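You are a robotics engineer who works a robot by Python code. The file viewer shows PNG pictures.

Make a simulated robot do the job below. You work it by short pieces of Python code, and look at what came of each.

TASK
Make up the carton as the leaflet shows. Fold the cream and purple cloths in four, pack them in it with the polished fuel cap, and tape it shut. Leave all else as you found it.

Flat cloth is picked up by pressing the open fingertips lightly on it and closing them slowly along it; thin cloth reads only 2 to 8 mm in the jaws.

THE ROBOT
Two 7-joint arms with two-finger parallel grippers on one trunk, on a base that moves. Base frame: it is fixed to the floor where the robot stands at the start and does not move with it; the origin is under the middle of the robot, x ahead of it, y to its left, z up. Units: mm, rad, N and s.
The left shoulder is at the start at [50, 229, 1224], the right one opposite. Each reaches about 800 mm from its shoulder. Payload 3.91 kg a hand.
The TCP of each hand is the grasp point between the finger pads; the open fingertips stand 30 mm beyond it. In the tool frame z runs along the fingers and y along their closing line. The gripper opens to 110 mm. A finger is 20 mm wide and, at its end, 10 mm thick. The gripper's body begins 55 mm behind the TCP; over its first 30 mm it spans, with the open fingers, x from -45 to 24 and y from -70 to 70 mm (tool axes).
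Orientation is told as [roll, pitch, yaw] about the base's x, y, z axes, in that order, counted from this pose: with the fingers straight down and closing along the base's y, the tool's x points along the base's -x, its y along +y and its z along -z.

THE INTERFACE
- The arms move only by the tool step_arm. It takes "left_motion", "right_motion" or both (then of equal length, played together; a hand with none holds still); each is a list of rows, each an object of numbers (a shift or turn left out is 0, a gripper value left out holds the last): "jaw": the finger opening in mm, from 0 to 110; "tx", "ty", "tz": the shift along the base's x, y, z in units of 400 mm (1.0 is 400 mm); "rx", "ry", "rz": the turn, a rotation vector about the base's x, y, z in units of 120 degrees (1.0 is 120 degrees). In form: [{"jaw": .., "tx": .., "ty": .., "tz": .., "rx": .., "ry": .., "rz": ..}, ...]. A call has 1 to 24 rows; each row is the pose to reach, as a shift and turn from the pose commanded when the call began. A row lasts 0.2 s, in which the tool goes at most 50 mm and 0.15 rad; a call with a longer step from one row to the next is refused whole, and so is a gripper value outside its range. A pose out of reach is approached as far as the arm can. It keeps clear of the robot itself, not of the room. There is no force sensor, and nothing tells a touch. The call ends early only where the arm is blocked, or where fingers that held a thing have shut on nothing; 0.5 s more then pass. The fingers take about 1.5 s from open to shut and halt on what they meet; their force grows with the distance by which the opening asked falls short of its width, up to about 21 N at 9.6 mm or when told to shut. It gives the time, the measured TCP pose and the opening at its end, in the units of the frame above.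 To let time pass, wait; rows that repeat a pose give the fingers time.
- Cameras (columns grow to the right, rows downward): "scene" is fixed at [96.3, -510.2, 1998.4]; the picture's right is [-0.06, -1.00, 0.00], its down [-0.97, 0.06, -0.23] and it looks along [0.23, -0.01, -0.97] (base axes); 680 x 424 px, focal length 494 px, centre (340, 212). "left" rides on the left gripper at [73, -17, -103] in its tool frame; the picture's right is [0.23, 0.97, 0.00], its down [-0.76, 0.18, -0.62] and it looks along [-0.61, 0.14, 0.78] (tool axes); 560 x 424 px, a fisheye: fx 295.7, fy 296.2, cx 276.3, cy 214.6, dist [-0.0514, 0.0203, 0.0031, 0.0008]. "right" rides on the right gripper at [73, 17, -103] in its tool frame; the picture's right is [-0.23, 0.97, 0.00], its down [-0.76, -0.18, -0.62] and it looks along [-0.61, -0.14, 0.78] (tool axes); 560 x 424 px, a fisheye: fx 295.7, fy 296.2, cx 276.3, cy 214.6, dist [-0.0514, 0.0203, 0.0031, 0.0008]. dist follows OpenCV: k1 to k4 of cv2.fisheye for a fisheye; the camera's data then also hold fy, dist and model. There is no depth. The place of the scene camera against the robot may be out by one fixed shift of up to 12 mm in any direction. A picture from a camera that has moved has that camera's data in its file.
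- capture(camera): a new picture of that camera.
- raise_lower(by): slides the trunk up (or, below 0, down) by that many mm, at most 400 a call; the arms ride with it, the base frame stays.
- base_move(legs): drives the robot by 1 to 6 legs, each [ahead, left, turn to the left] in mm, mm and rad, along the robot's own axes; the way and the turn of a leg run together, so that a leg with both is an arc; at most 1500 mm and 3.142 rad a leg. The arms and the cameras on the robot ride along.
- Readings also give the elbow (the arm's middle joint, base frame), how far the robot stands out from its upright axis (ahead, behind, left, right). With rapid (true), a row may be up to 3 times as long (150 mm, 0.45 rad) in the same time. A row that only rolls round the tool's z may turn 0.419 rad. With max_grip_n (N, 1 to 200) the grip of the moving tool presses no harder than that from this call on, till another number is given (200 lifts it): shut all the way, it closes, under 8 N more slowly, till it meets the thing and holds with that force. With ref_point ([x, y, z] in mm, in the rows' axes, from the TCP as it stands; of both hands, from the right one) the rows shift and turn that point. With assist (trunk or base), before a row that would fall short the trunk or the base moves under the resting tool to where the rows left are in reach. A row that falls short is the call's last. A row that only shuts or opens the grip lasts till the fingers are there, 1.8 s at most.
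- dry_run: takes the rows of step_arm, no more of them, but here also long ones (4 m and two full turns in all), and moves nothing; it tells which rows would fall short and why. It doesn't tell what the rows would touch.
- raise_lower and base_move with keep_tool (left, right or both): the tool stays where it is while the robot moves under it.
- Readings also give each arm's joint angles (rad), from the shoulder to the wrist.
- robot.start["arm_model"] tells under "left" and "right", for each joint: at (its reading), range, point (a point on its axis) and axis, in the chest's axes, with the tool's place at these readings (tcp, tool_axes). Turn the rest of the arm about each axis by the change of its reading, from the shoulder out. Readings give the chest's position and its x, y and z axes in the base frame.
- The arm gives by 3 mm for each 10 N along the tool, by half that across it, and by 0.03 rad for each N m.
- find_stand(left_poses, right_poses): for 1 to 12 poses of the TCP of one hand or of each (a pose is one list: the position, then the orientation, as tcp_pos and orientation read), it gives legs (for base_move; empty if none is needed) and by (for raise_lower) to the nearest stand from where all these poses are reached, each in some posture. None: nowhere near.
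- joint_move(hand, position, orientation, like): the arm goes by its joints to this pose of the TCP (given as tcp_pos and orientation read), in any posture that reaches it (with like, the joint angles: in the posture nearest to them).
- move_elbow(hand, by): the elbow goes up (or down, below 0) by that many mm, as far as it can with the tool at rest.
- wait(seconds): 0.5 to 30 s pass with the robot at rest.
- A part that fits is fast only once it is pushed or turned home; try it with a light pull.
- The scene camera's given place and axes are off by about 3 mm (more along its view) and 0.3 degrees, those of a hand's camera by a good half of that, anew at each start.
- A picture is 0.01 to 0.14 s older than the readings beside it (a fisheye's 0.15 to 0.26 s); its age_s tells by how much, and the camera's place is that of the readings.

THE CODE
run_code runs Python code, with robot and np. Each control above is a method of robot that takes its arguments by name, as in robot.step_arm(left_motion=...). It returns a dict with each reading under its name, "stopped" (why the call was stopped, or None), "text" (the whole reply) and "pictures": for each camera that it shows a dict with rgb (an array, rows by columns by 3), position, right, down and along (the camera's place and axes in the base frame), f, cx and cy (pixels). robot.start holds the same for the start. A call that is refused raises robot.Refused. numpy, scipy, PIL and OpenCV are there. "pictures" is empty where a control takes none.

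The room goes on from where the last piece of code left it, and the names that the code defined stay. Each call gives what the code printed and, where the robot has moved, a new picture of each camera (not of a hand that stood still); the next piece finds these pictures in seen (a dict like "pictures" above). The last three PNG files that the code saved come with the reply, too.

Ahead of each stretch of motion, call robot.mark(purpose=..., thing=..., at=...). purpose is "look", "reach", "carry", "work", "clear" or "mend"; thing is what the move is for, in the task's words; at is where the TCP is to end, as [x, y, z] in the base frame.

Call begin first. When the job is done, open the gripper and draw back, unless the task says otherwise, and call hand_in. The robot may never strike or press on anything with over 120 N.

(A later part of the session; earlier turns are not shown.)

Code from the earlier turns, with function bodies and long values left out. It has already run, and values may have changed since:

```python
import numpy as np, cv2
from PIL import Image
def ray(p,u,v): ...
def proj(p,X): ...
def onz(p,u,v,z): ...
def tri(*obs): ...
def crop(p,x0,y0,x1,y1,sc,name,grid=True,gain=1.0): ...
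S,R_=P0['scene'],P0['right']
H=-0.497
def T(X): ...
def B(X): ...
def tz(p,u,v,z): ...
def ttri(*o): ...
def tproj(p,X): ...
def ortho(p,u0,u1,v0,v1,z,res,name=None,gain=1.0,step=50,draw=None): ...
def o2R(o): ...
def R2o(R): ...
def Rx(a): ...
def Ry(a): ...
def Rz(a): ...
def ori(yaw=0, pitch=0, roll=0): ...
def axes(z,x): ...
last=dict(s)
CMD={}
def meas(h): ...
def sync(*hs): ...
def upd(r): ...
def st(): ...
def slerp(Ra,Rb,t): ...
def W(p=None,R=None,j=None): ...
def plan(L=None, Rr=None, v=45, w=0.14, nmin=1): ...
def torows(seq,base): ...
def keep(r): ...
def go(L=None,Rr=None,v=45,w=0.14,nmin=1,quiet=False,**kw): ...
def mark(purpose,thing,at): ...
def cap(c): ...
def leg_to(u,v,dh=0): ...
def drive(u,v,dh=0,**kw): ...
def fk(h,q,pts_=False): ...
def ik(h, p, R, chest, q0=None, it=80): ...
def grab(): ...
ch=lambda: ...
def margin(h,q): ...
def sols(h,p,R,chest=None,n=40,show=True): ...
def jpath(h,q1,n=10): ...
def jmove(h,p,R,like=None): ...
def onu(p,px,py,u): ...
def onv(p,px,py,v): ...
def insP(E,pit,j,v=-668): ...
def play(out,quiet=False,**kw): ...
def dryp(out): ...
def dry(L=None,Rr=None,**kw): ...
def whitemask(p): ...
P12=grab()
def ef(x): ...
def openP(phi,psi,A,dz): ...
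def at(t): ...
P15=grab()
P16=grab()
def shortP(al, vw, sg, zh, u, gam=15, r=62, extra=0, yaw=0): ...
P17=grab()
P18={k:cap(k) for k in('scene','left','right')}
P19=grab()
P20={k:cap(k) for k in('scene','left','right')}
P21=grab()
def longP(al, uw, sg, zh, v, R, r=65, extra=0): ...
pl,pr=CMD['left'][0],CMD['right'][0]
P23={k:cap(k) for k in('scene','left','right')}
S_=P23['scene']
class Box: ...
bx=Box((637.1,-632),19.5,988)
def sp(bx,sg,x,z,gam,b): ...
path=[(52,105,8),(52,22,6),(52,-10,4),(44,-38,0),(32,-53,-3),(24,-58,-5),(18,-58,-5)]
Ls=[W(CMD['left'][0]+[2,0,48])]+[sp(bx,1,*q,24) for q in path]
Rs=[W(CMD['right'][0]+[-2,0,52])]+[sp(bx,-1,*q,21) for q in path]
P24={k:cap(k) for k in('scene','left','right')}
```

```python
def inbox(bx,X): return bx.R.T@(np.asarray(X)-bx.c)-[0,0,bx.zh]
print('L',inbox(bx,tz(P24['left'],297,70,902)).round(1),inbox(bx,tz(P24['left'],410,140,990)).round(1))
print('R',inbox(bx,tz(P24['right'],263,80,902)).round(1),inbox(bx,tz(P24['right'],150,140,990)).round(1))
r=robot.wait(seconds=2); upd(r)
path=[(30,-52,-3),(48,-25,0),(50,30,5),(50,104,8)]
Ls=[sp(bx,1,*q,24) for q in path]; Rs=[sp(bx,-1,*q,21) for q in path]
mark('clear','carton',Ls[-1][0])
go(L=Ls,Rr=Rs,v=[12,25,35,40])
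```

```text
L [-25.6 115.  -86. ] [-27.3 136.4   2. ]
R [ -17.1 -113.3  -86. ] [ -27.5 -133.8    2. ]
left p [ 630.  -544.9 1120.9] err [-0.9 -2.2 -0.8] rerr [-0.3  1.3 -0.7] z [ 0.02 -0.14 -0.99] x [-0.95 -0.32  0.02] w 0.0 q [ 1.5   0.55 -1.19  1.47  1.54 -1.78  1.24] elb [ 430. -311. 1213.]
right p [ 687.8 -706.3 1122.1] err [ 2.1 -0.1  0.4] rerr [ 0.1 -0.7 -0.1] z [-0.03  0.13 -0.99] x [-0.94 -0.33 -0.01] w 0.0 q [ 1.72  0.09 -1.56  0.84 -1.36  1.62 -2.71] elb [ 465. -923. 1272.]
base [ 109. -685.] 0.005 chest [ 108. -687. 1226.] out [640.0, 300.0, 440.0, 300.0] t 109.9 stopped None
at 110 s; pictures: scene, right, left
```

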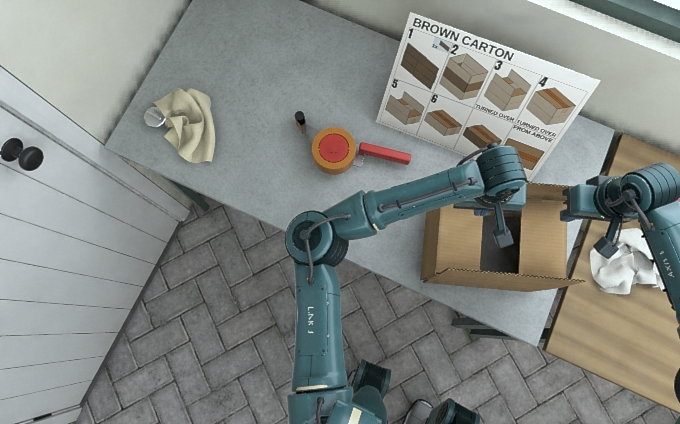

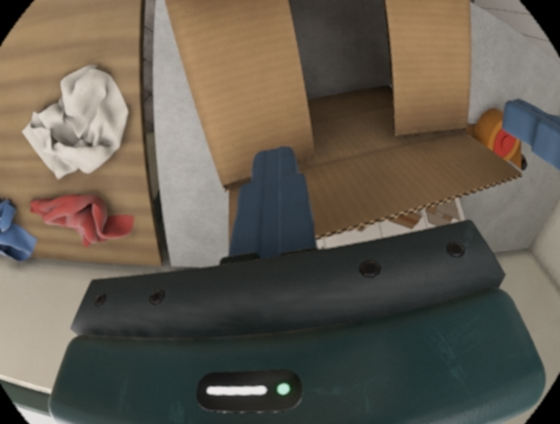

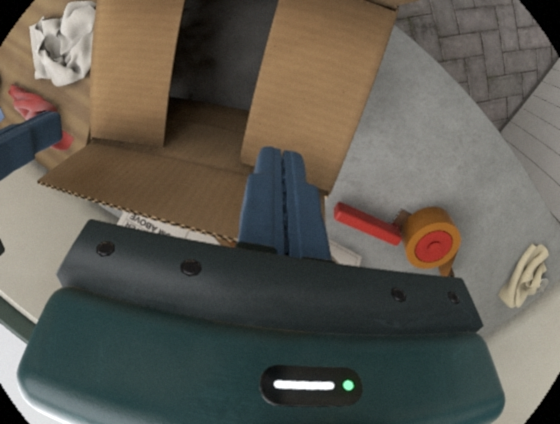

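```python
P25=grab(); L_,R_,S_=P25['left'],P25['right'],P25['scene']
crop(L_,70,90,370,230,4.5,'a.png',gain=1.5); crop(R_,200,80,500,220,4.5,'b.png',gain=1.5)
print('R free',ttri((R_,315,157),(L_,164,147)),'R hinge',ttri((R_,223,185),(L_,91,138)))
print('L free',ttri((R_,395,136),(L_,241,163)),'L hinge',ttri((R_,467,127),(L_,331,192)))
```

```text
R free (array([ 737.881, -640.822,  969.593]), array([0.3, 0.3])) R hinge (array([ 768.162, -729.877,  980.878]), array([2.5, 2.5]))
L free (array([ 703.367, -561.07 ,  976.577]), array([0.4, 0.4])) L hinge (array([ 671.919, -477.596,  991.099]), array([0.2, 0.2]))
at 110 s; pictures: a.png, b.png
```

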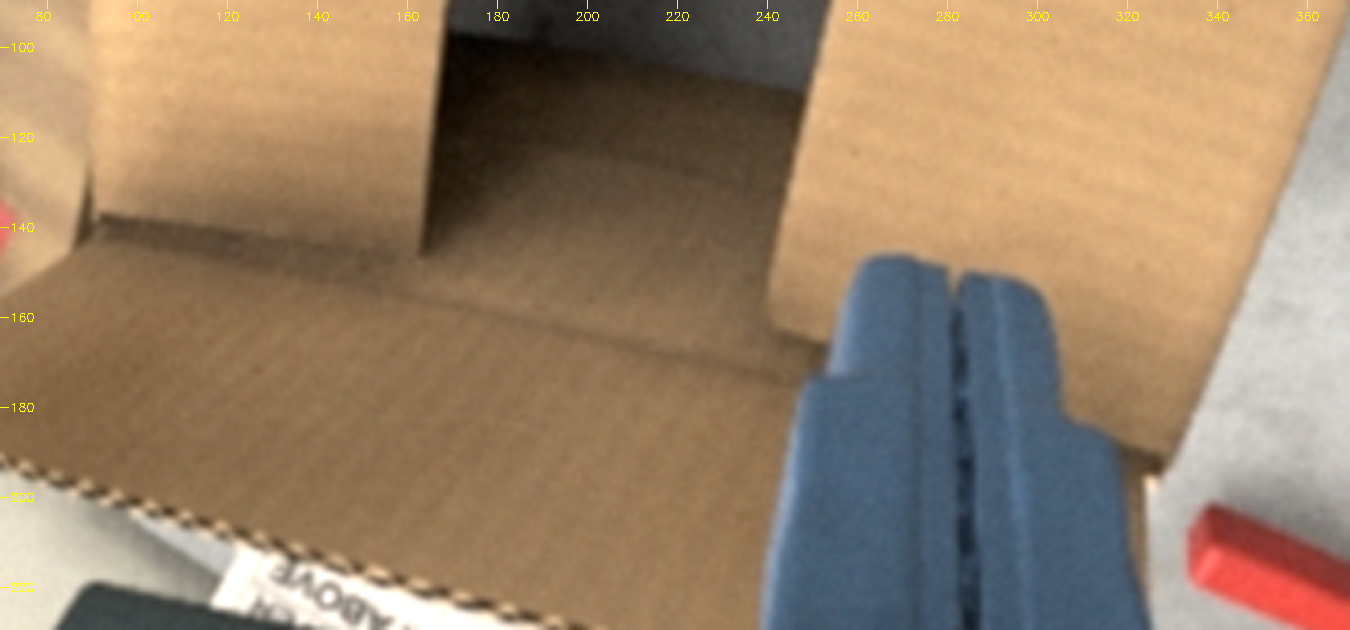

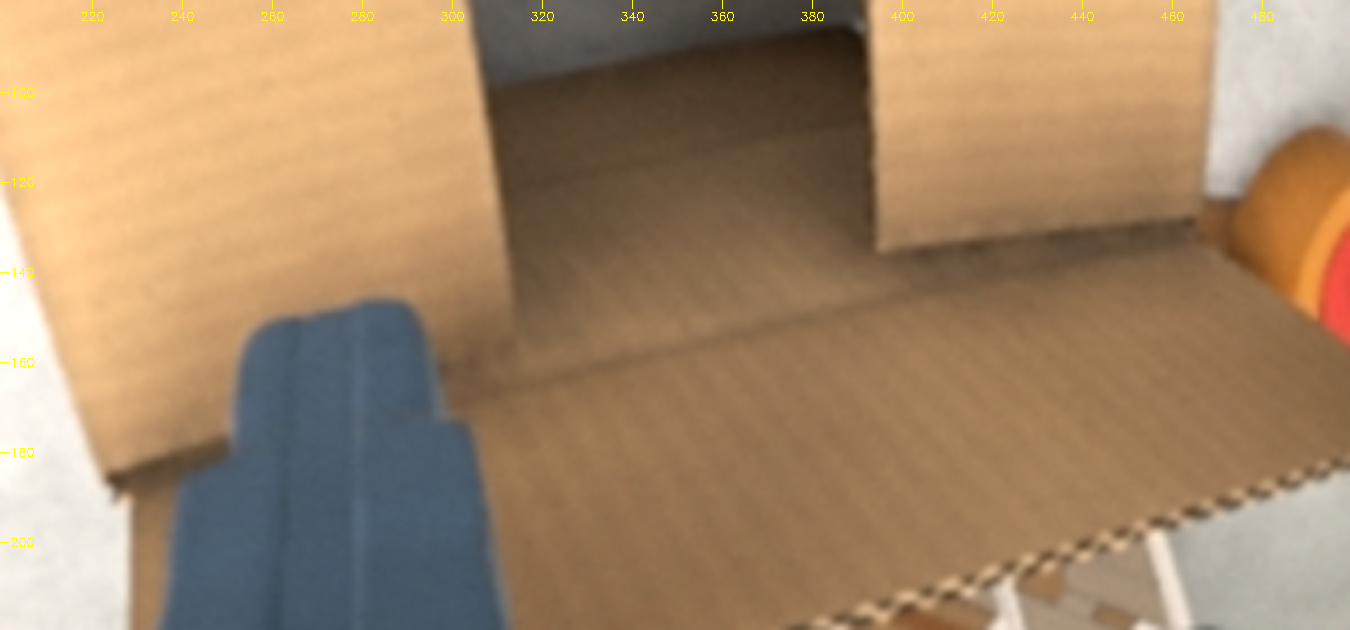

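```python
print([inbox(bx,tz(S_,*q,988)).round(1) for q in [(441.5,190),(437,273),(567,285)]])
def lp(bx,al,sg,a,R,r=60,extra=0,hw=90.5):
    # sg=+1: far wall; sg=-1: near wall
    t=np.radians(al); d=10*abs(np.cos(t))+4*np.sin(t)+2+extra
    return bx.tip(sg*(hw-(r*np.sin(t)-d*np.cos(t))),a,r*np.cos(t)+d*np.sin(t),R)
RLl=ori(0,3,-28); RRl=ori(0,10,28)
sl=lp(bx,0,1,15,RLl,extra=10); sr=lp(bx,0,-1,-15,RRl,extra=10)
Ls=[W(sl[0]+[0,0,50],sl[1]),sl]; Rs=[W(sr[0]+[0,0,50],sr[1]),sr]
fl=[lp(bx,al,1,15,RLl) for al in range(0,91,10)]; fr=[lp(bx,al,-1,-15,RRl) for al in range(0,91,10)]
dry(L=Ls+fl,Rr=Rs+fr)
mark('reach','carton',sl[0])
go(L=Ls,Rr=Rs,v=[35,25],quiet=True)
mark('work','carton',fl[2][0])
go(L=fl[:3],Rr=fr[:3],v=10)
```

```text
[array([ 87.7, 131.7,   0. ]), array([-89.1, 132.4,   0. ]), array([ -88.4, -131.8,    0. ])]
every row is in reach
left p [ 704.6 -577.1 1075.3] err [1.4 0.7 0.1] rerr [-0.3  0.3 -0.6] z [ 0.2  -0.43 -0.88] x [-0.94 -0.35 -0.04] w 0.0 q [ 1.34  0.5  -1.11  1.29  1.48 -1.39  1.05] elb [ 431. -323. 1169.]
right p [ 564.  -688.4 1075.8] err [-0.6 -0.1  1. ] rerr [ 0.   0.1 -0.3] z [ 0.01  0.49 -0.87] x [-0.96 -0.25 -0.15] w 0.0 q [ 1.55  0.53 -1.5   1.73 -1.39  1.15 -2.26] elb [  437. -1054.  1223.]
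base [ 109. -685.] 0.005 chest [ 108. -687. 1226.] out [630.0, 300.0, 430.0, 430.0] t 113.2 stopped None
at 113 s; pictures: scene, right, left
```

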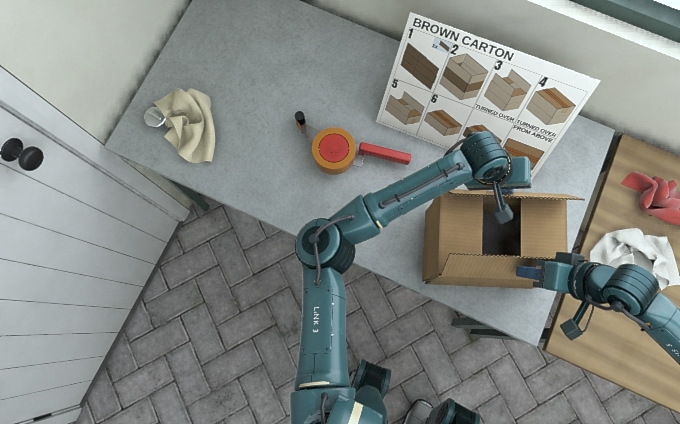

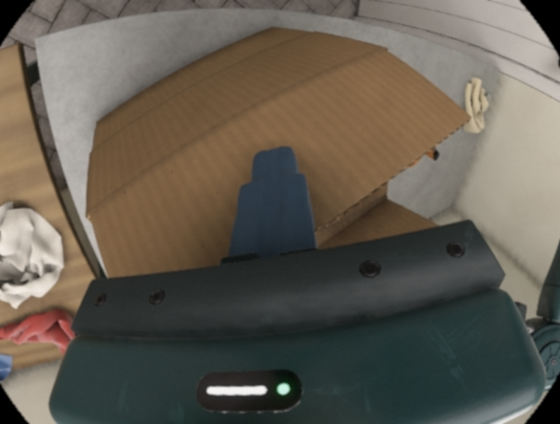

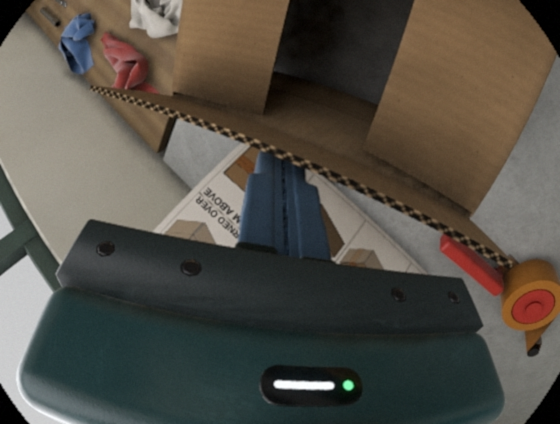

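```python
mark('work','carton',fl[-1][0])
go(L=fl[3:],Rr=fr[3:],v=12)
```

```text
left p [ 654.6 -595.8 1023.1] err [-0.1 -0.8  2.6] rerr [-0.3  0.4 -0.9] z [ 0.19 -0.43 -0.88] x [-0.94 -0.34 -0.04] w 0.0 q [ 1.22  0.58 -1.16  1.53  1.41 -1.29  1.19] elb [ 412. -302. 1140.]
right p [ 613.1 -670.6 1026.9] err [0.  0.5 6.8] rerr [ 0.5 -0.2 -0.4] z [ 0.02  0.5  -0.87] x [-0.96 -0.24 -0.16] w 0.0 q [ 1.46  0.41 -1.52  1.47 -1.41  1.1  -2.43] elb [  449. -1019.  1195.]
base [ 109. -685.] 0.005 chest [ 106. -687. 1226.] out [580.0, 300.0, 450.0, 390.0] t 115.5 stopped None
at 115 s; pictures: scene, right, left
```

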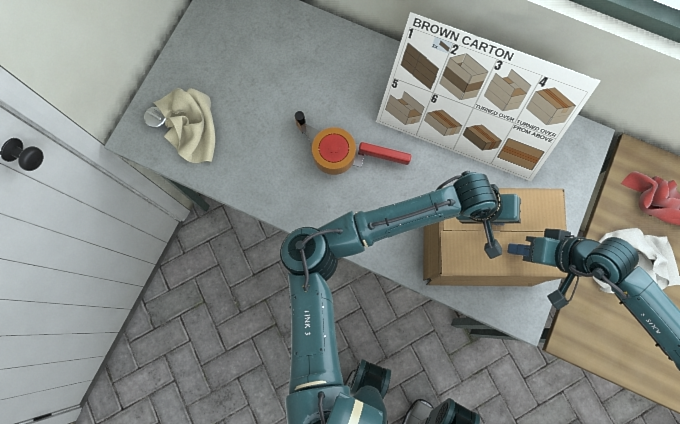

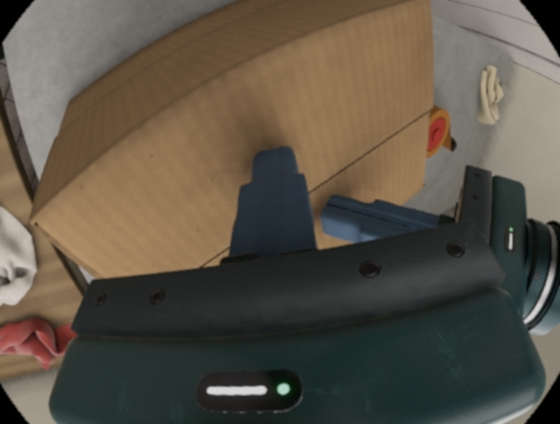

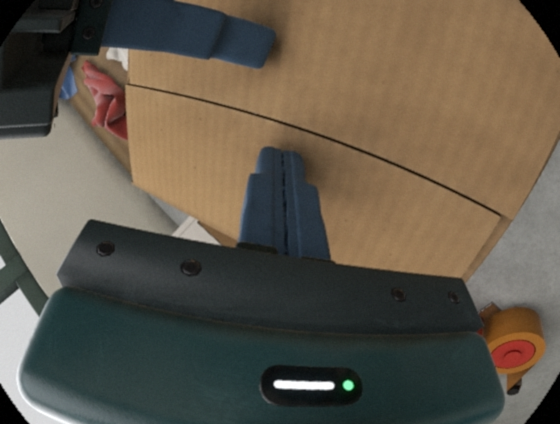

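```python
P26=grab(); st()
Ls=[lp(bx,al,1,15,RLl) for al in (75,60,45,30,15)]; Rs=[lp(bx,al,-1,-15,RRl) for al in (75,60,45,30,15)]
Ls.append(W(Ls[-1][0]+[0,5,62])); Rs.append(W(Rs[-1][0]+[0,-5,62]))
mark('clear','carton',Ls[-1][0])
go(L=Ls,Rr=Rs,v=[18]*5+[35])
```

```text
left p [ 654.6 -595.8 1023.1] err [-0.1 -0.8  2.6] rerr [-0.3  0.4 -0.9] z [ 0.19 -0.43 -0.88] x [-0.94 -0.34 -0.04] w 0.0 q [ 1.22  0.58 -1.16  1.53  1.41 -1.29  1.19] elb [ 412. -302. 1140.]
right p [ 613.1 -670.6 1026.9] err [0.  0.5 6.8] rerr [ 0.5 -0.2 -0.4] z [ 0.02  0.5  -0.87] x [-0.96 -0.24 -0.16] w 0.0 q [ 1.46  0.41 -1.52  1.47 -1.41  1.1  -2.43] elb [  449. -1019.  1195.]
base [ 109. -685.] 0.005 chest [ 106. -687. 1226.] out [580.0, 300.0, 450.0, 390.0] t 115.5 stopped None
left p [ 707.1 -572.2 1135.9] err [-1.1 -1.2 -1.8] rerr [-0.4  1.  -1. ] z [ 0.18 -0.43 -0.88] x [-0.94 -0.34 -0.03] w 0.0 q [ 1.46  0.48 -1.09  1.23  1.55 -1.49  1.04] elb [ 439. -329. 1203.]
right p [ 562.1 -695.2 1137.6] err [ 2.5 -0.1  0.3] rerr [ 0.2 -0.4 -0.6] z [ 0.02  0.5  -0.87] x [-0.96 -0.24 -0.16] w 0.0 q [ 1.66  0.55 -1.44  1.73 -1.3   1.24 -2.24] elb [  433. -1059.  1252.]
base [ 109. -685.] 0.005 chest [ 108. -687. 1226.] out [630.0, 300.0, 430.0, 430.0] t 117.7 stopped None
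at 118 s; pictures: scene, right, left
```

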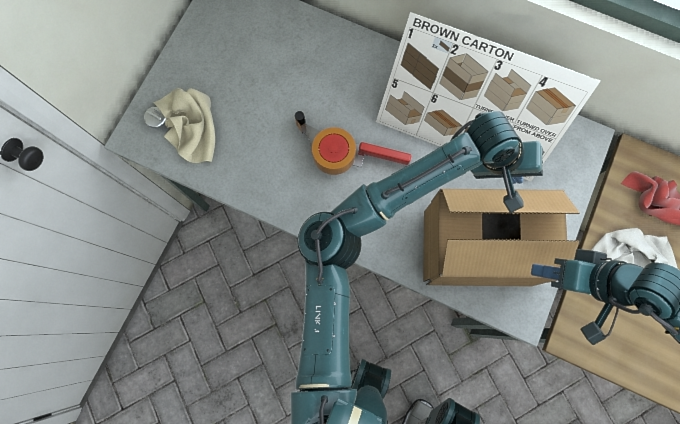

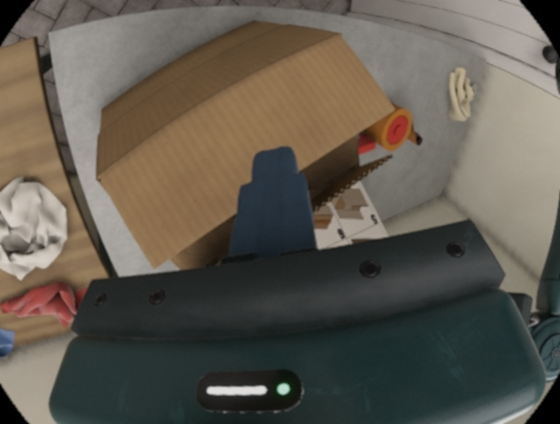

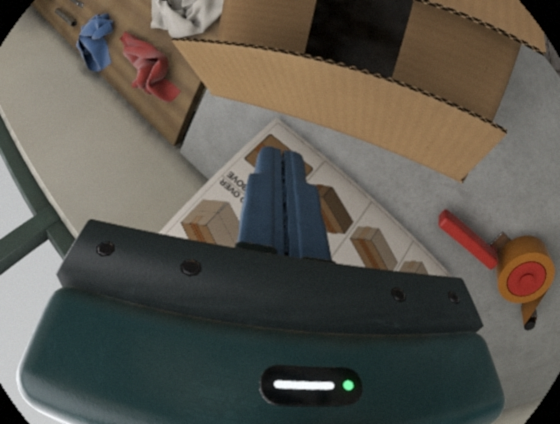

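```python
P27=grab()
def redblobs(p):
    im=p['rgb'].astype(float); r,g,b=im[...,0],im[...,1],im[...,2]
    return (r>2.2*g)&(r>2.2*b)&(r>60)
views=[('P15',P15['left']),('P16',P16['left']),('P17',P17['left']),('P21',P21['left']),('P25',P25['left']),('P27',P27['left'])]
tiles=[]
for n,p in views:
    c=tproj(p,[735,-240,830]).round().astype(int); x0=int(np.clip(c[0]-90,0,380)); y0=int(np.clip(c[1]-70,0,284))
    crop(p,x0,y0,x0+180,y0+140,4,'t.png',gain=1.7); tiles.append(np.array(Image.open('t.png')))
Image.fromarray(np.vstack([np.hstack(tiles[:2]),np.hstack(tiles[2:4])])).save('a.png')
Image.fromarray(np.hstack(tiles[4:])).save('b.png')
import os; os.remove('t.png')
```

```text
at 118 s; pictures: a.png, b.png
```

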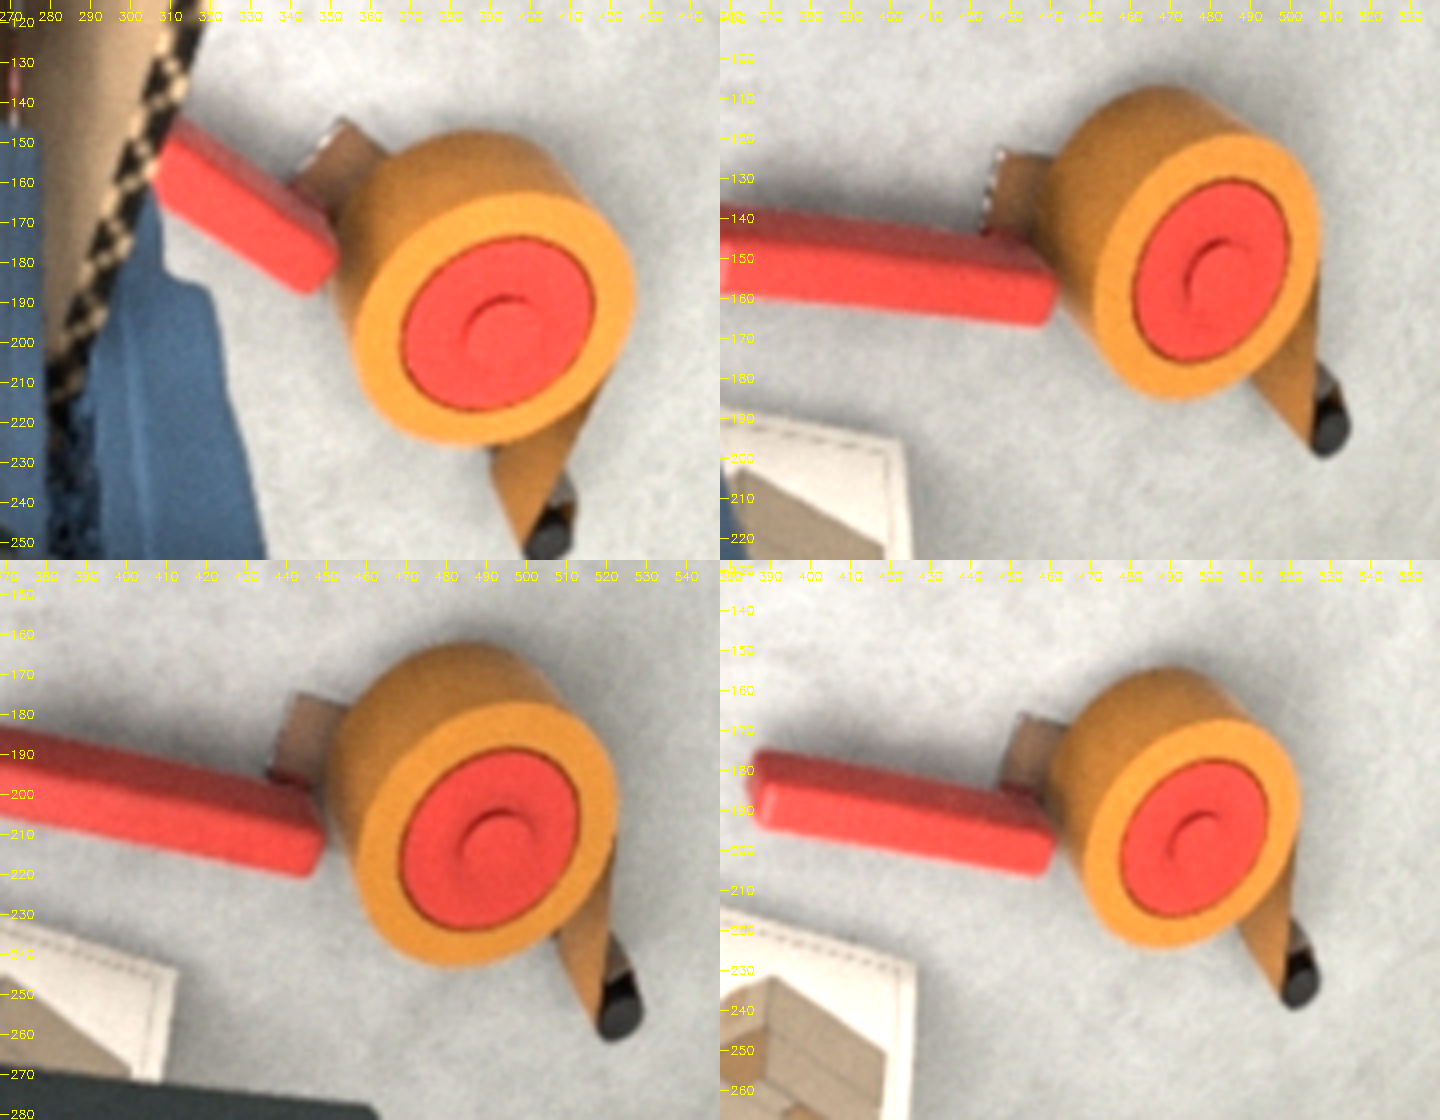

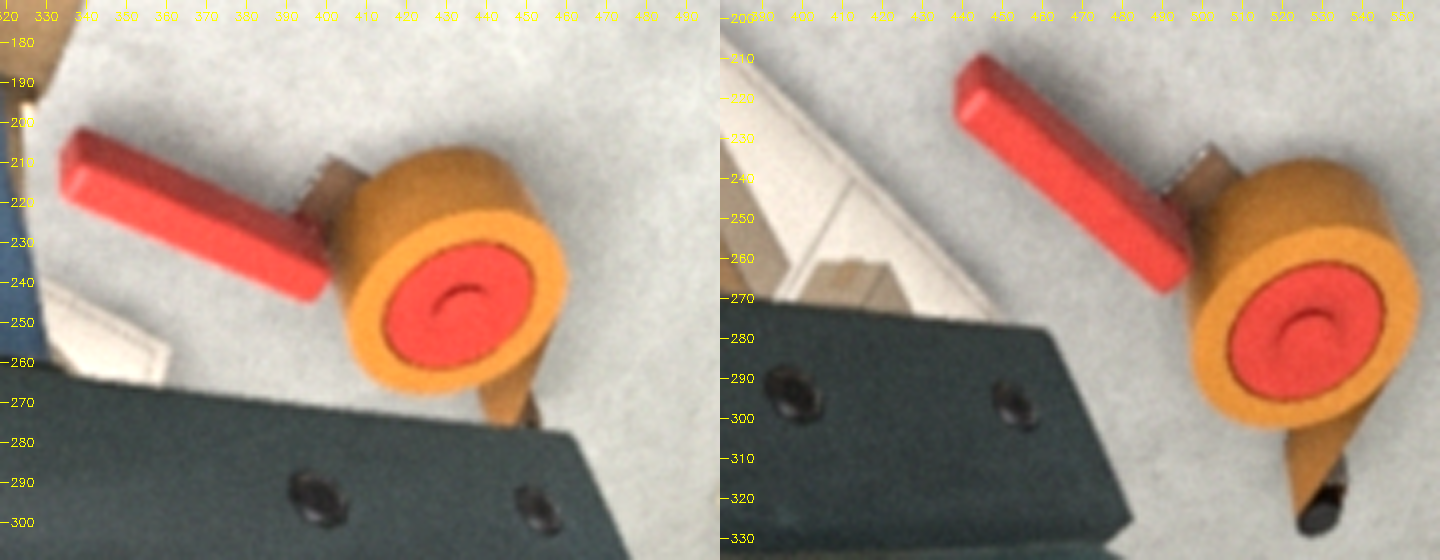

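```python
print('roller top',ttri((P16['left'],509.5,193.5),(P17['left'],523.3,255.5),(P21['left'],522,234),(P27['left'],529,324),(S,299,115.3),(P12['left'],497.5,184.5)))
print('hub top',ttri((P16['left'],480.5,153),(P17['left'],491,211),(P15['left'],392,195.5),(P25['left'],433,246),(P27['left'],526,278),(S,333.5,147.5)))
print('handle start far top',ttri((P16['left'],438,167),(P17['left'],445,221),(P15['left'],344,188),(P25['left'],396,245),(P27['left'],491,269),(S,361.5,141.5)))
print('handle start near top',ttri((P16['left'],442,156),(P17['left'],449.5,210),(P15['left'],351.5,179),(P25['left'],401,238),(P27['left'],497,262),(S,359,149)))
print('handle end far top',ttri((P21['left'],387,194.5),(P25['left'],335,218),(P27['left'],439,225),(S,411,154.5)))
print('handle end near top',ttri((P21['left'],389.5,184),(P25['left'],339.5,211),(P27['left'],445,217),(S,408.5,161.5)))
print('handle end near bottom',ttri((P21['left'],387,175),(P25['left'],338,201),(P27['left'],445,209),(S,407,164.5)))
mark('reach','tape gun',[668,-150,1137])
r=drive(215,-140)
```

```text
roller top (array([746.479, -93.239, 853.808]), array([1.2, 1.8, 2.2, 2.1, 4.5, 2.3]))
hub top (array([ 705.773, -207.732,  853.151]), array([1.7, 1.9, 2.3, 1.9, 1.2, 4.7]))
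handle start far top (array([ 750.925, -262.023,  846.501]), array([0.8, 1.1, 2.3, 2.1, 0.7, 5.2]))
handle start near top (array([ 734.659, -263.998,  843.348]), array([2.2, 1.6, 1.5, 2. , 1.7, 2.3]))
handle end far top (array([ 773.581, -385.72 ,  845.806]), array([1.6, 2.1, 0.4, 3.5]))
handle end near top (array([ 758.241, -387.811,  842.086]), array([1.8, 0.1, 0.8, 1. ]))
handle end near bottom (array([ 759.282, -387.037,  812.825]), array([2.5, 1.5, 0.9, 1.9]))
left p [ 815.2  -28.8 1136. ] err [0. 0. 0.] rerr [0. 0. 0.] z [ 0.18 -0.44 -0.88] x [-0.94 -0.34 -0.03] w 0.0 q [ 1.46  0.48 -1.09  1.23  1.55 -1.49  1.04] elb [ 549.  216. 1202.]
right p [ 669.4 -150.6 1137.3] err [0. 0. 0.] rerr [0. 0. 0.] z [ 0.02  0.5  -0.87] x [-0.96 -0.24 -0.16] w 0.0 q [ 1.66  0.54 -1.44  1.73 -1.3   1.24 -2.24] elb [ 539. -513. 1251.]
base [ 215. -143.] -0.002 chest [ 215. -140. 1226.] out [630.0, 300.0, 430.0, 430.0] t 122.8 stopped None
at 123 s; pictures: scene, right, left
```

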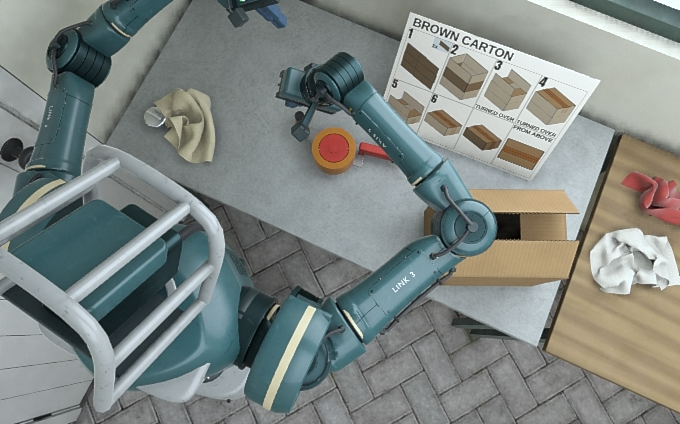

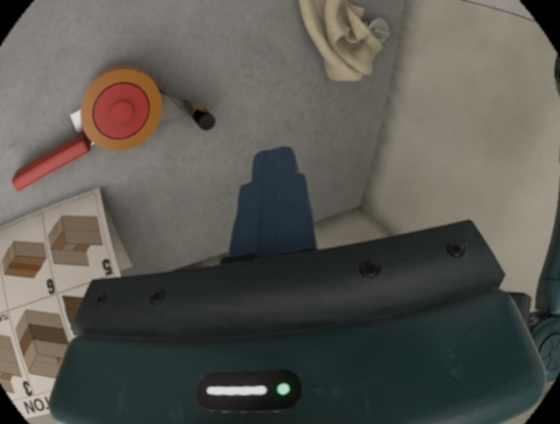

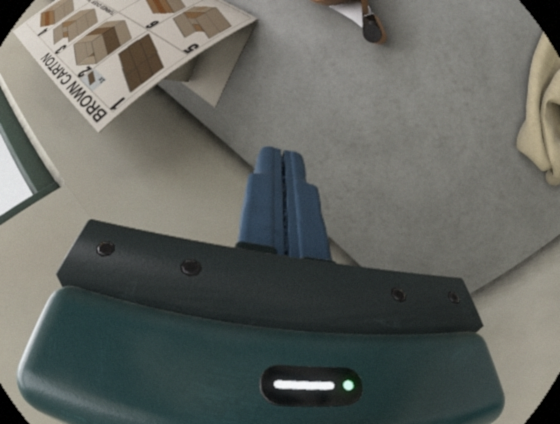

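```python
P28=grab()
crop(P28['right'],140,70,230,145,14,'a.png',gain=2.0); crop(P28['left'],310,0,400,60,14,'b.png',gain=2.0)
ortho(P28['right'],630,810,-410,-60,848,0.25,'c.png',gain=1.8,step=20);
```

```text
at 123 s; pictures: a.png, b.png, c.png
```

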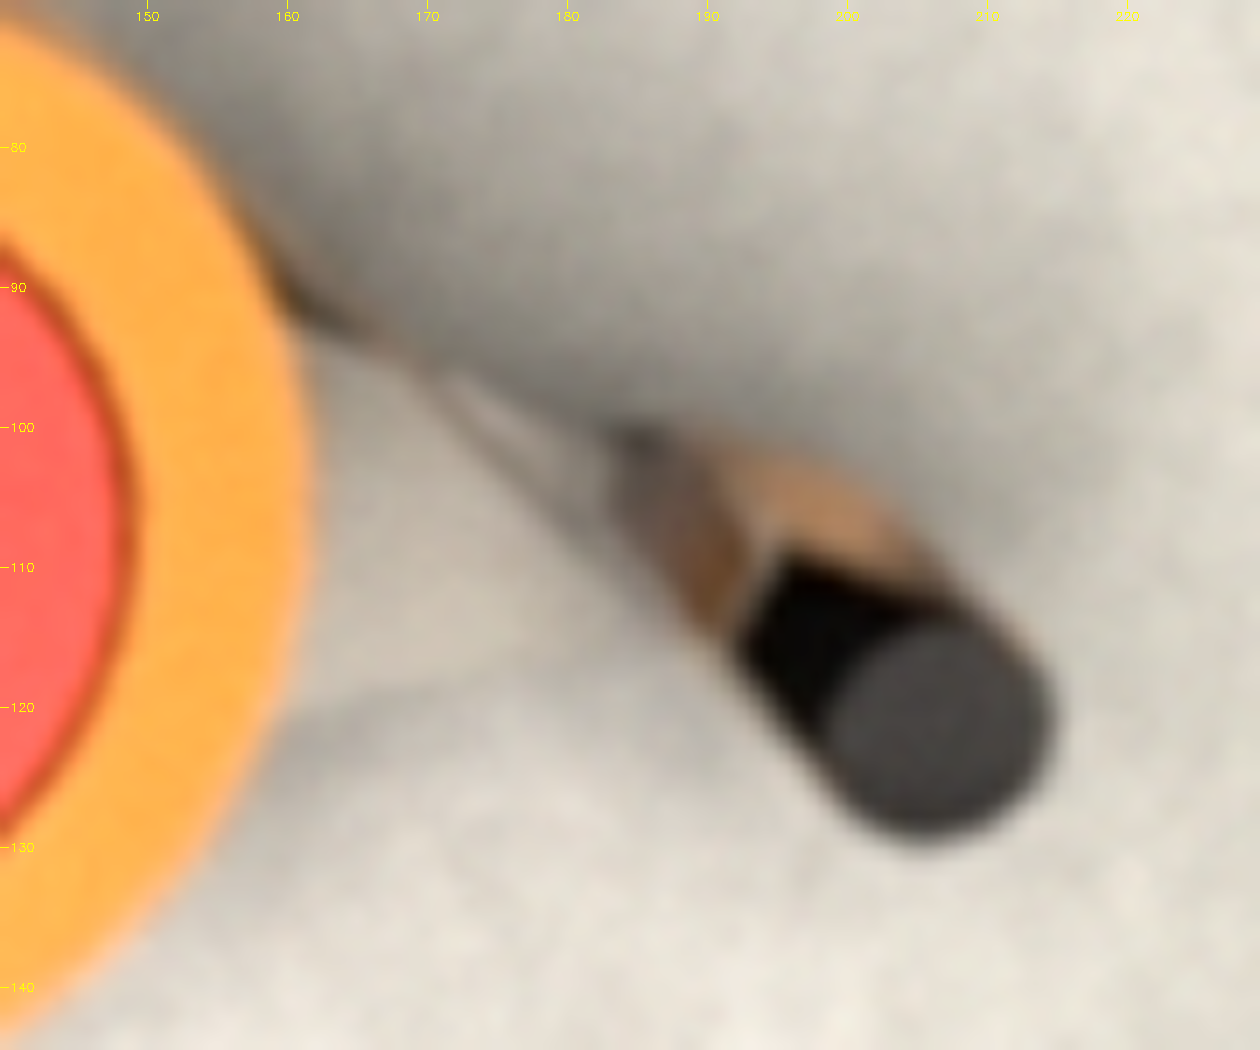

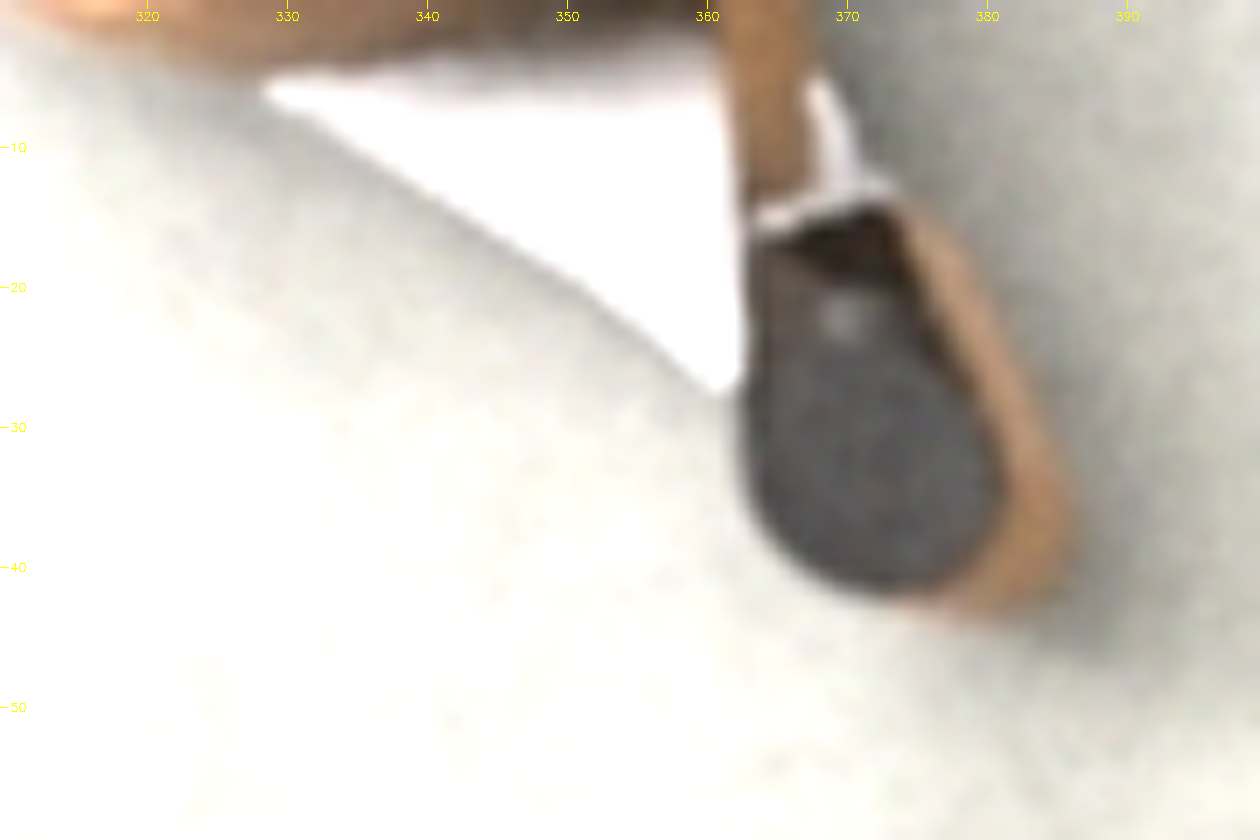

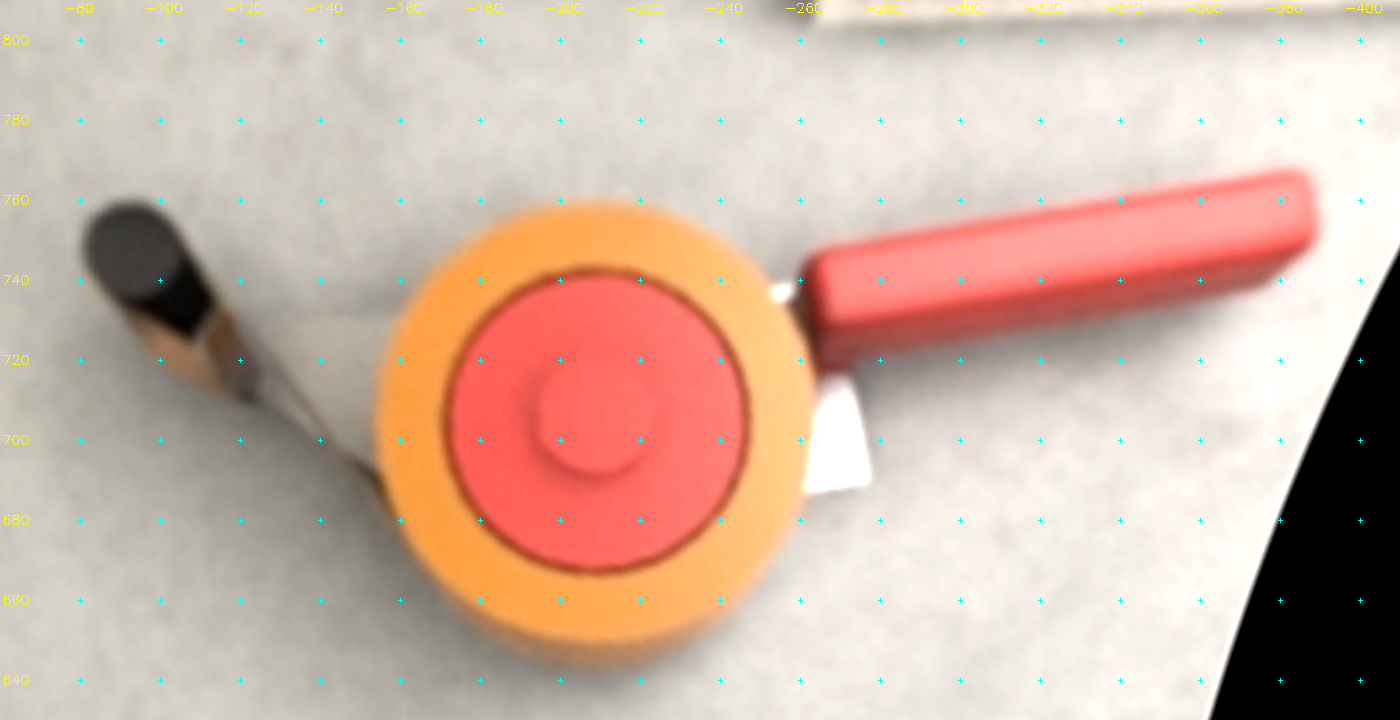

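```python
hG=np.array([0.16,-0.987,0]); hG/=np.linalg.norm(hG); gam=np.radians(47); Zv=np.array([0,0,1.])
RG=axes(-np.cos(gam)*hG-np.sin(gam)*Zv,-np.sin(gam)*hG+np.cos(gam)*Zv)
tipG=np.array([742,-264,818.])+14*hG; pG=tipG-30*RG[:,2]; print(pG,RG)
print('scene handle',tz(S,360.2,145.2,845),tz(S,409.7,158,845))
q,e,a,el=ik('right',pG,RG,ch()); print(q,e,el)
_,_,Pj,_=fk('right',q,True); wr=Pj[5]+ch(); print('wrist',wr)
for t in (0,.25,.5,.75): print(inbox(bx,wr+(el-wr)*t).round())
pre=pG-40*RG[:,2]+[0,0,45]
dry(Rr=[W(pre+[0,0,60],RG,56),W(pre),W(pG)])
```

```text
[ 747.514 -298.016  839.941] [[-0.117  0.987 -0.109]
 [ 0.722  0.16   0.673]
 [ 0.682 -0.    -0.731]]
scene handle [ 746.796 -262.964  845.   ] [ 767.755 -387.282  845.   ]
[ 1.11   0.559 -1.561  0.933 -0.921  1.102 -1.697] 0.06877734580456714 [ 510.354 -516.757 1104.287]
wrist [ 768.16  -425.911  978.942]
[192. 151.  -9.]
[124. 151.  22.]
[ 56. 151.  54.]
[-13. 151.  85.]
every row is in reach
at 123 s; pictures: scene
```

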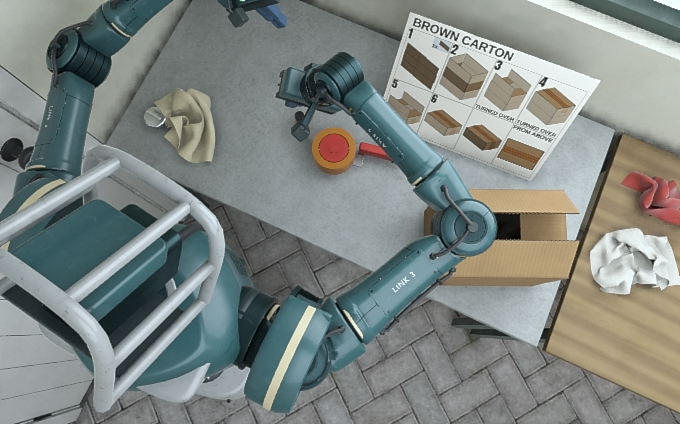

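```python
pre=pG+[0,-10,85]
mark('reach','tape gun',pre)
go(Rr=[W(pre+[-10,20,70],RG,56),W(pre)],v=[40,35])
def forearm(h):
    _,_,Pj,_=fk(h,last[h+'_joint angles'],True); Rc=Rz(np.degrees(last['robot x, y, heading'][2]-H))
    return Rc@Pj[5]+ch(),Rc@Pj[3]+ch()
wr,el=forearm('right')
for t in (0,.25,.5,.75,1): print(inbox(bx,wr+(el-wr)*t).round())
R29=cap('right'); ortho(R29,630,810,-410,-60,845,0.25,'c.png',gain=1.5,step=20);
```

```text
left p [ 815.1  -29.2 1136.1] err [-0.  -0.4  0.1] rerr [0.1 0.  0. ] z [ 0.18 -0.44 -0.88] x [-0.94 -0.34 -0.03] w 0.0 q [ 1.46  0.48 -1.09  1.23  1.55 -1.49  1.04] elb [ 549.  216. 1202.]
right p [ 747.2 -308.3  925.1] err [-0.3 -0.2  0.2] rerr [ 0.1 -0.1  0.1] z [-0.11  0.67 -0.73] x [-0.12  0.72  0.68] w 56.0 q [ 1.24  0.69 -1.54  1.16 -0.94  1.16 -1.53] elb [ 503. -553. 1146.]
base [ 215. -143.] -0.002 chest [ 215. -141. 1226.] out [630.0, 300.0, 430.0, 470.0] t 126.5 stopped None
[189. 141.  75.]
[117. 136.  96.]
[ 44. 130. 116.]
[-28. 125. 137.]
[-100.  120.  158.]
at 126 s; pictures: scene, right, c.png
```

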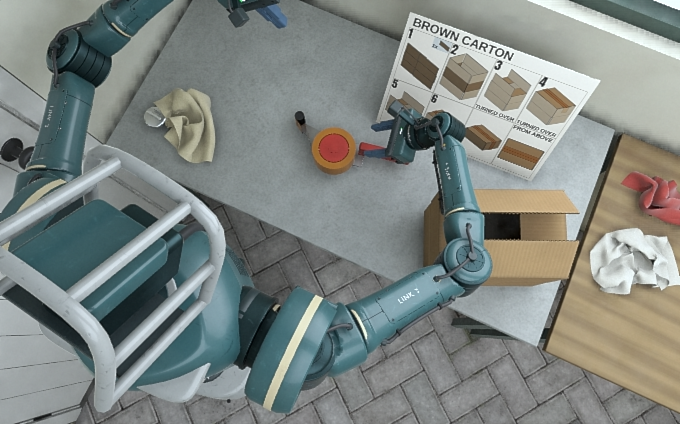

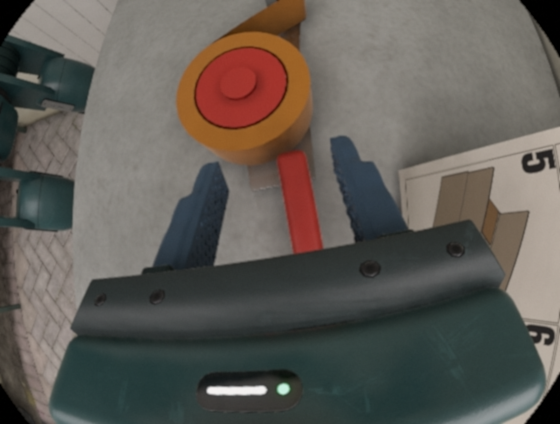

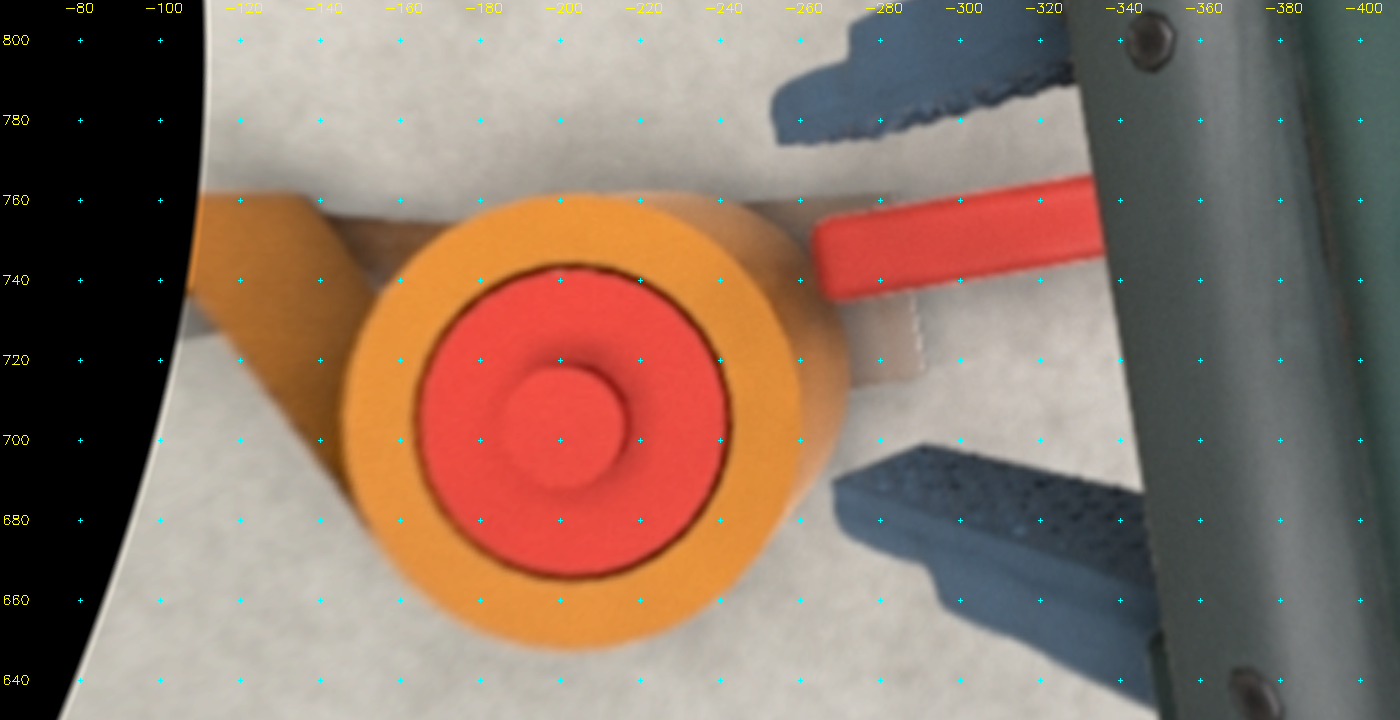

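```python
P29=grab()
mark('reach','tape gun',pre)
r=robot.move_elbow(hand='right',by=80); upd(r); print(r['text'][:0]); st()
pG=pG+[3,0,0]
q,e,a,el=ik('right',pG,RG,ch()); _,_,Pj,_=fk('right',q,True); wr=Pj[5]+ch(); print(q,e)
for t in (0,.25,.5,.75,1): print(inbox(bx,wr+(el-wr)*t).round())
```

```text
left p [ 815.   -29.2 1136.2] err [-0.1 -0.4  0.2] rerr [0.1 0.  0. ] z [ 0.18 -0.44 -0.88] x [-0.94 -0.34 -0.03] w 0.0 q [ 1.46  0.48 -1.09  1.23  1.55 -1.5   1.04] elb [ 549.  216. 1202.]
right p [ 747.8 -308.5  925.5] err [ 0.3 -0.4  0.6] rerr [ 0.1 -0.2 -0.1] z [-0.11  0.67 -0.73] x [-0.12  0.72  0.68] w 56.0 q [ 1.62  0.59 -2.26  1.16 -0.31  0.97 -1.82] elb [ 531. -530. 1224.]
base [ 215. -143.] -0.002 chest [ 215. -141. 1224.] out [630.0, 300.0, 430.0, 460.0] t 128.0 stopped None
[ 1.388  0.475 -2.217  0.923 -0.274  0.962 -1.945] 0.579413529463085
[195. 150.  -9.]
[135. 152.  37.]
[ 75. 154.  82.]
[ 15. 157. 127.]
[-45. 159. 173.]
at 128 s; pictures: scene
```

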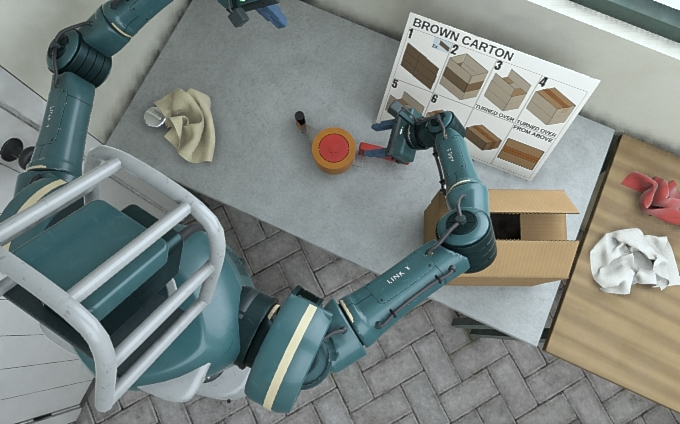

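```python
mark('reach','tape gun',pG)
go(Rr=[W(pG+[0,-3,28],None,50),W(pG)],v=[30,14])
wr,el=forearm('right')
for t in (0,.25,.5,.75,1): print(inbox(bx,wr+(el-wr)*t).round())
```

```text
left p [ 815.   -29.2 1136. ] err [-0.1 -0.4  0. ] rerr [0.1 0.  0. ] z [ 0.18 -0.44 -0.88] x [-0.94 -0.34 -0.03] w 0.0 q [ 1.46  0.48 -1.09  1.23  1.55 -1.5   1.04] elb [ 549.  216. 1202.]
right p [ 749.8 -298.1  839.9] err [-0.7 -0.  -0. ] rerr [ 0.1 -0.1 -0.1] z [-0.11  0.67 -0.73] x [-0.12  0.72  0.68] w 50.1 q [ 1.37  0.48 -2.18  0.92 -0.31  0.96 -1.93] elb [ 539. -499. 1157.]
base [ 215. -143.] -0.002 chest [ 215. -141. 1224.] out [630.0, 300.0, 430.0, 430.0] t 129.4 stopped None
[194. 150.  -9.]
[134. 152.  35.]
[ 73. 154.  80.]
[ 13. 156. 125.]
[-47. 158. 169.]
at 129 s; pictures: scene, right
```

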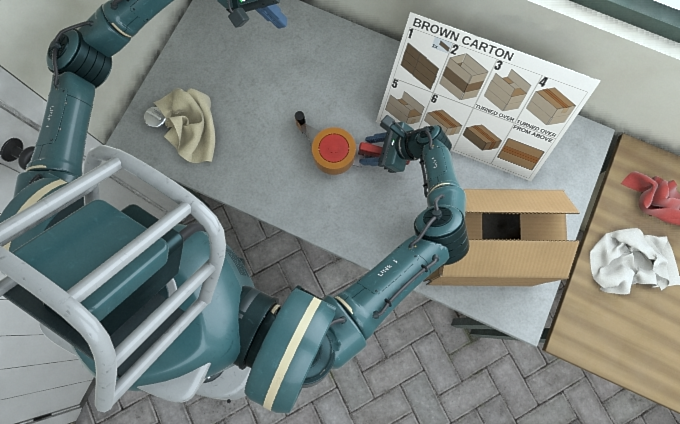

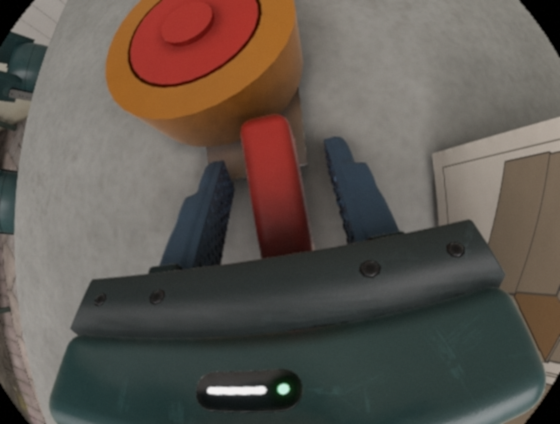

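```python
P30=grab()
p,R=meas('right')
print([ (R.T@(tz(P30['right'],x,y,845)-p)).round(1) for x,y in[(243,130),(289,124),(260,252),(310,247)]])
go(Rr=[W(None,None,0)]); P31={k:cap(k) for k in('right','scene')}
GP=meas('right')
mark('carry','tape gun',pG+[0,0,45])
go(Rr=[W(pG+[0,0,45])],v=15)
R32=cap('right'); Image.fromarray(np.hstack([P31['right']['rgb'],R32['rgb']])).save('a.png')
```

```text
[array([27.4, -9. , 18.6]), array([25.9, 11.4, 17.3]), array([-11.7, -10. , -18. ]), array([-12.7,  10.7, -18.9])]
left p [ 815.1  -29.2 1136. ] err [-0.  -0.4  0. ] rerr [0.1 0.  0. ] z [ 0.18 -0.44 -0.88] x [-0.94 -0.34 -0.03] w 0.0 q [ 1.46  0.48 -1.09  1.23  1.55 -1.5   1.04] elb [ 549.  216. 1202.]
right p [ 749.8 -298.2  840. ] err [-0.7 -0.2  0.1] rerr [ 0.1 -0.1 -0.1] z [-0.11  0.67 -0.73] x [-0.12  0.72  0.68] w 21.8 q [ 1.37  0.48 -2.18  0.92 -0.31  0.97 -1.93] elb [ 539. -499. 1158.]
base [ 215. -143.] -0.002 chest [ 215. -141. 1224.] out [630.0, 300.0, 430.0, 430.0] t 130.1 stopped None
left p [ 815.4  -29.1 1135.8] err [ 0.3 -0.3 -0.2] rerr [0.1 0.1 0. ] z [ 0.18 -0.44 -0.88] x [-0.94 -0.34 -0.03] w 0.0 q [ 1.46  0.48 -1.09  1.23  1.55 -1.5   1.04] elb [ 549.  216. 1202.]
right p [ 750.3 -298.1  884.6] err [-0.2 -0.1 -0.3] rerr [-0.5 -0.2 -0.1] z [-0.1   0.67 -0.74] x [-0.12  0.73  0.68] w 21.8 q [ 1.5   0.54 -2.2   1.07 -0.35  0.95 -1.84] elb [ 537. -516. 1192.]
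base [ 215. -143.] -0.002 chest [ 216. -141. 1224.] out [630.0, 300.0, 430.0, 440.0] t 131.2 stopped None
at 131 s; pictures: scene, right, a.png
```

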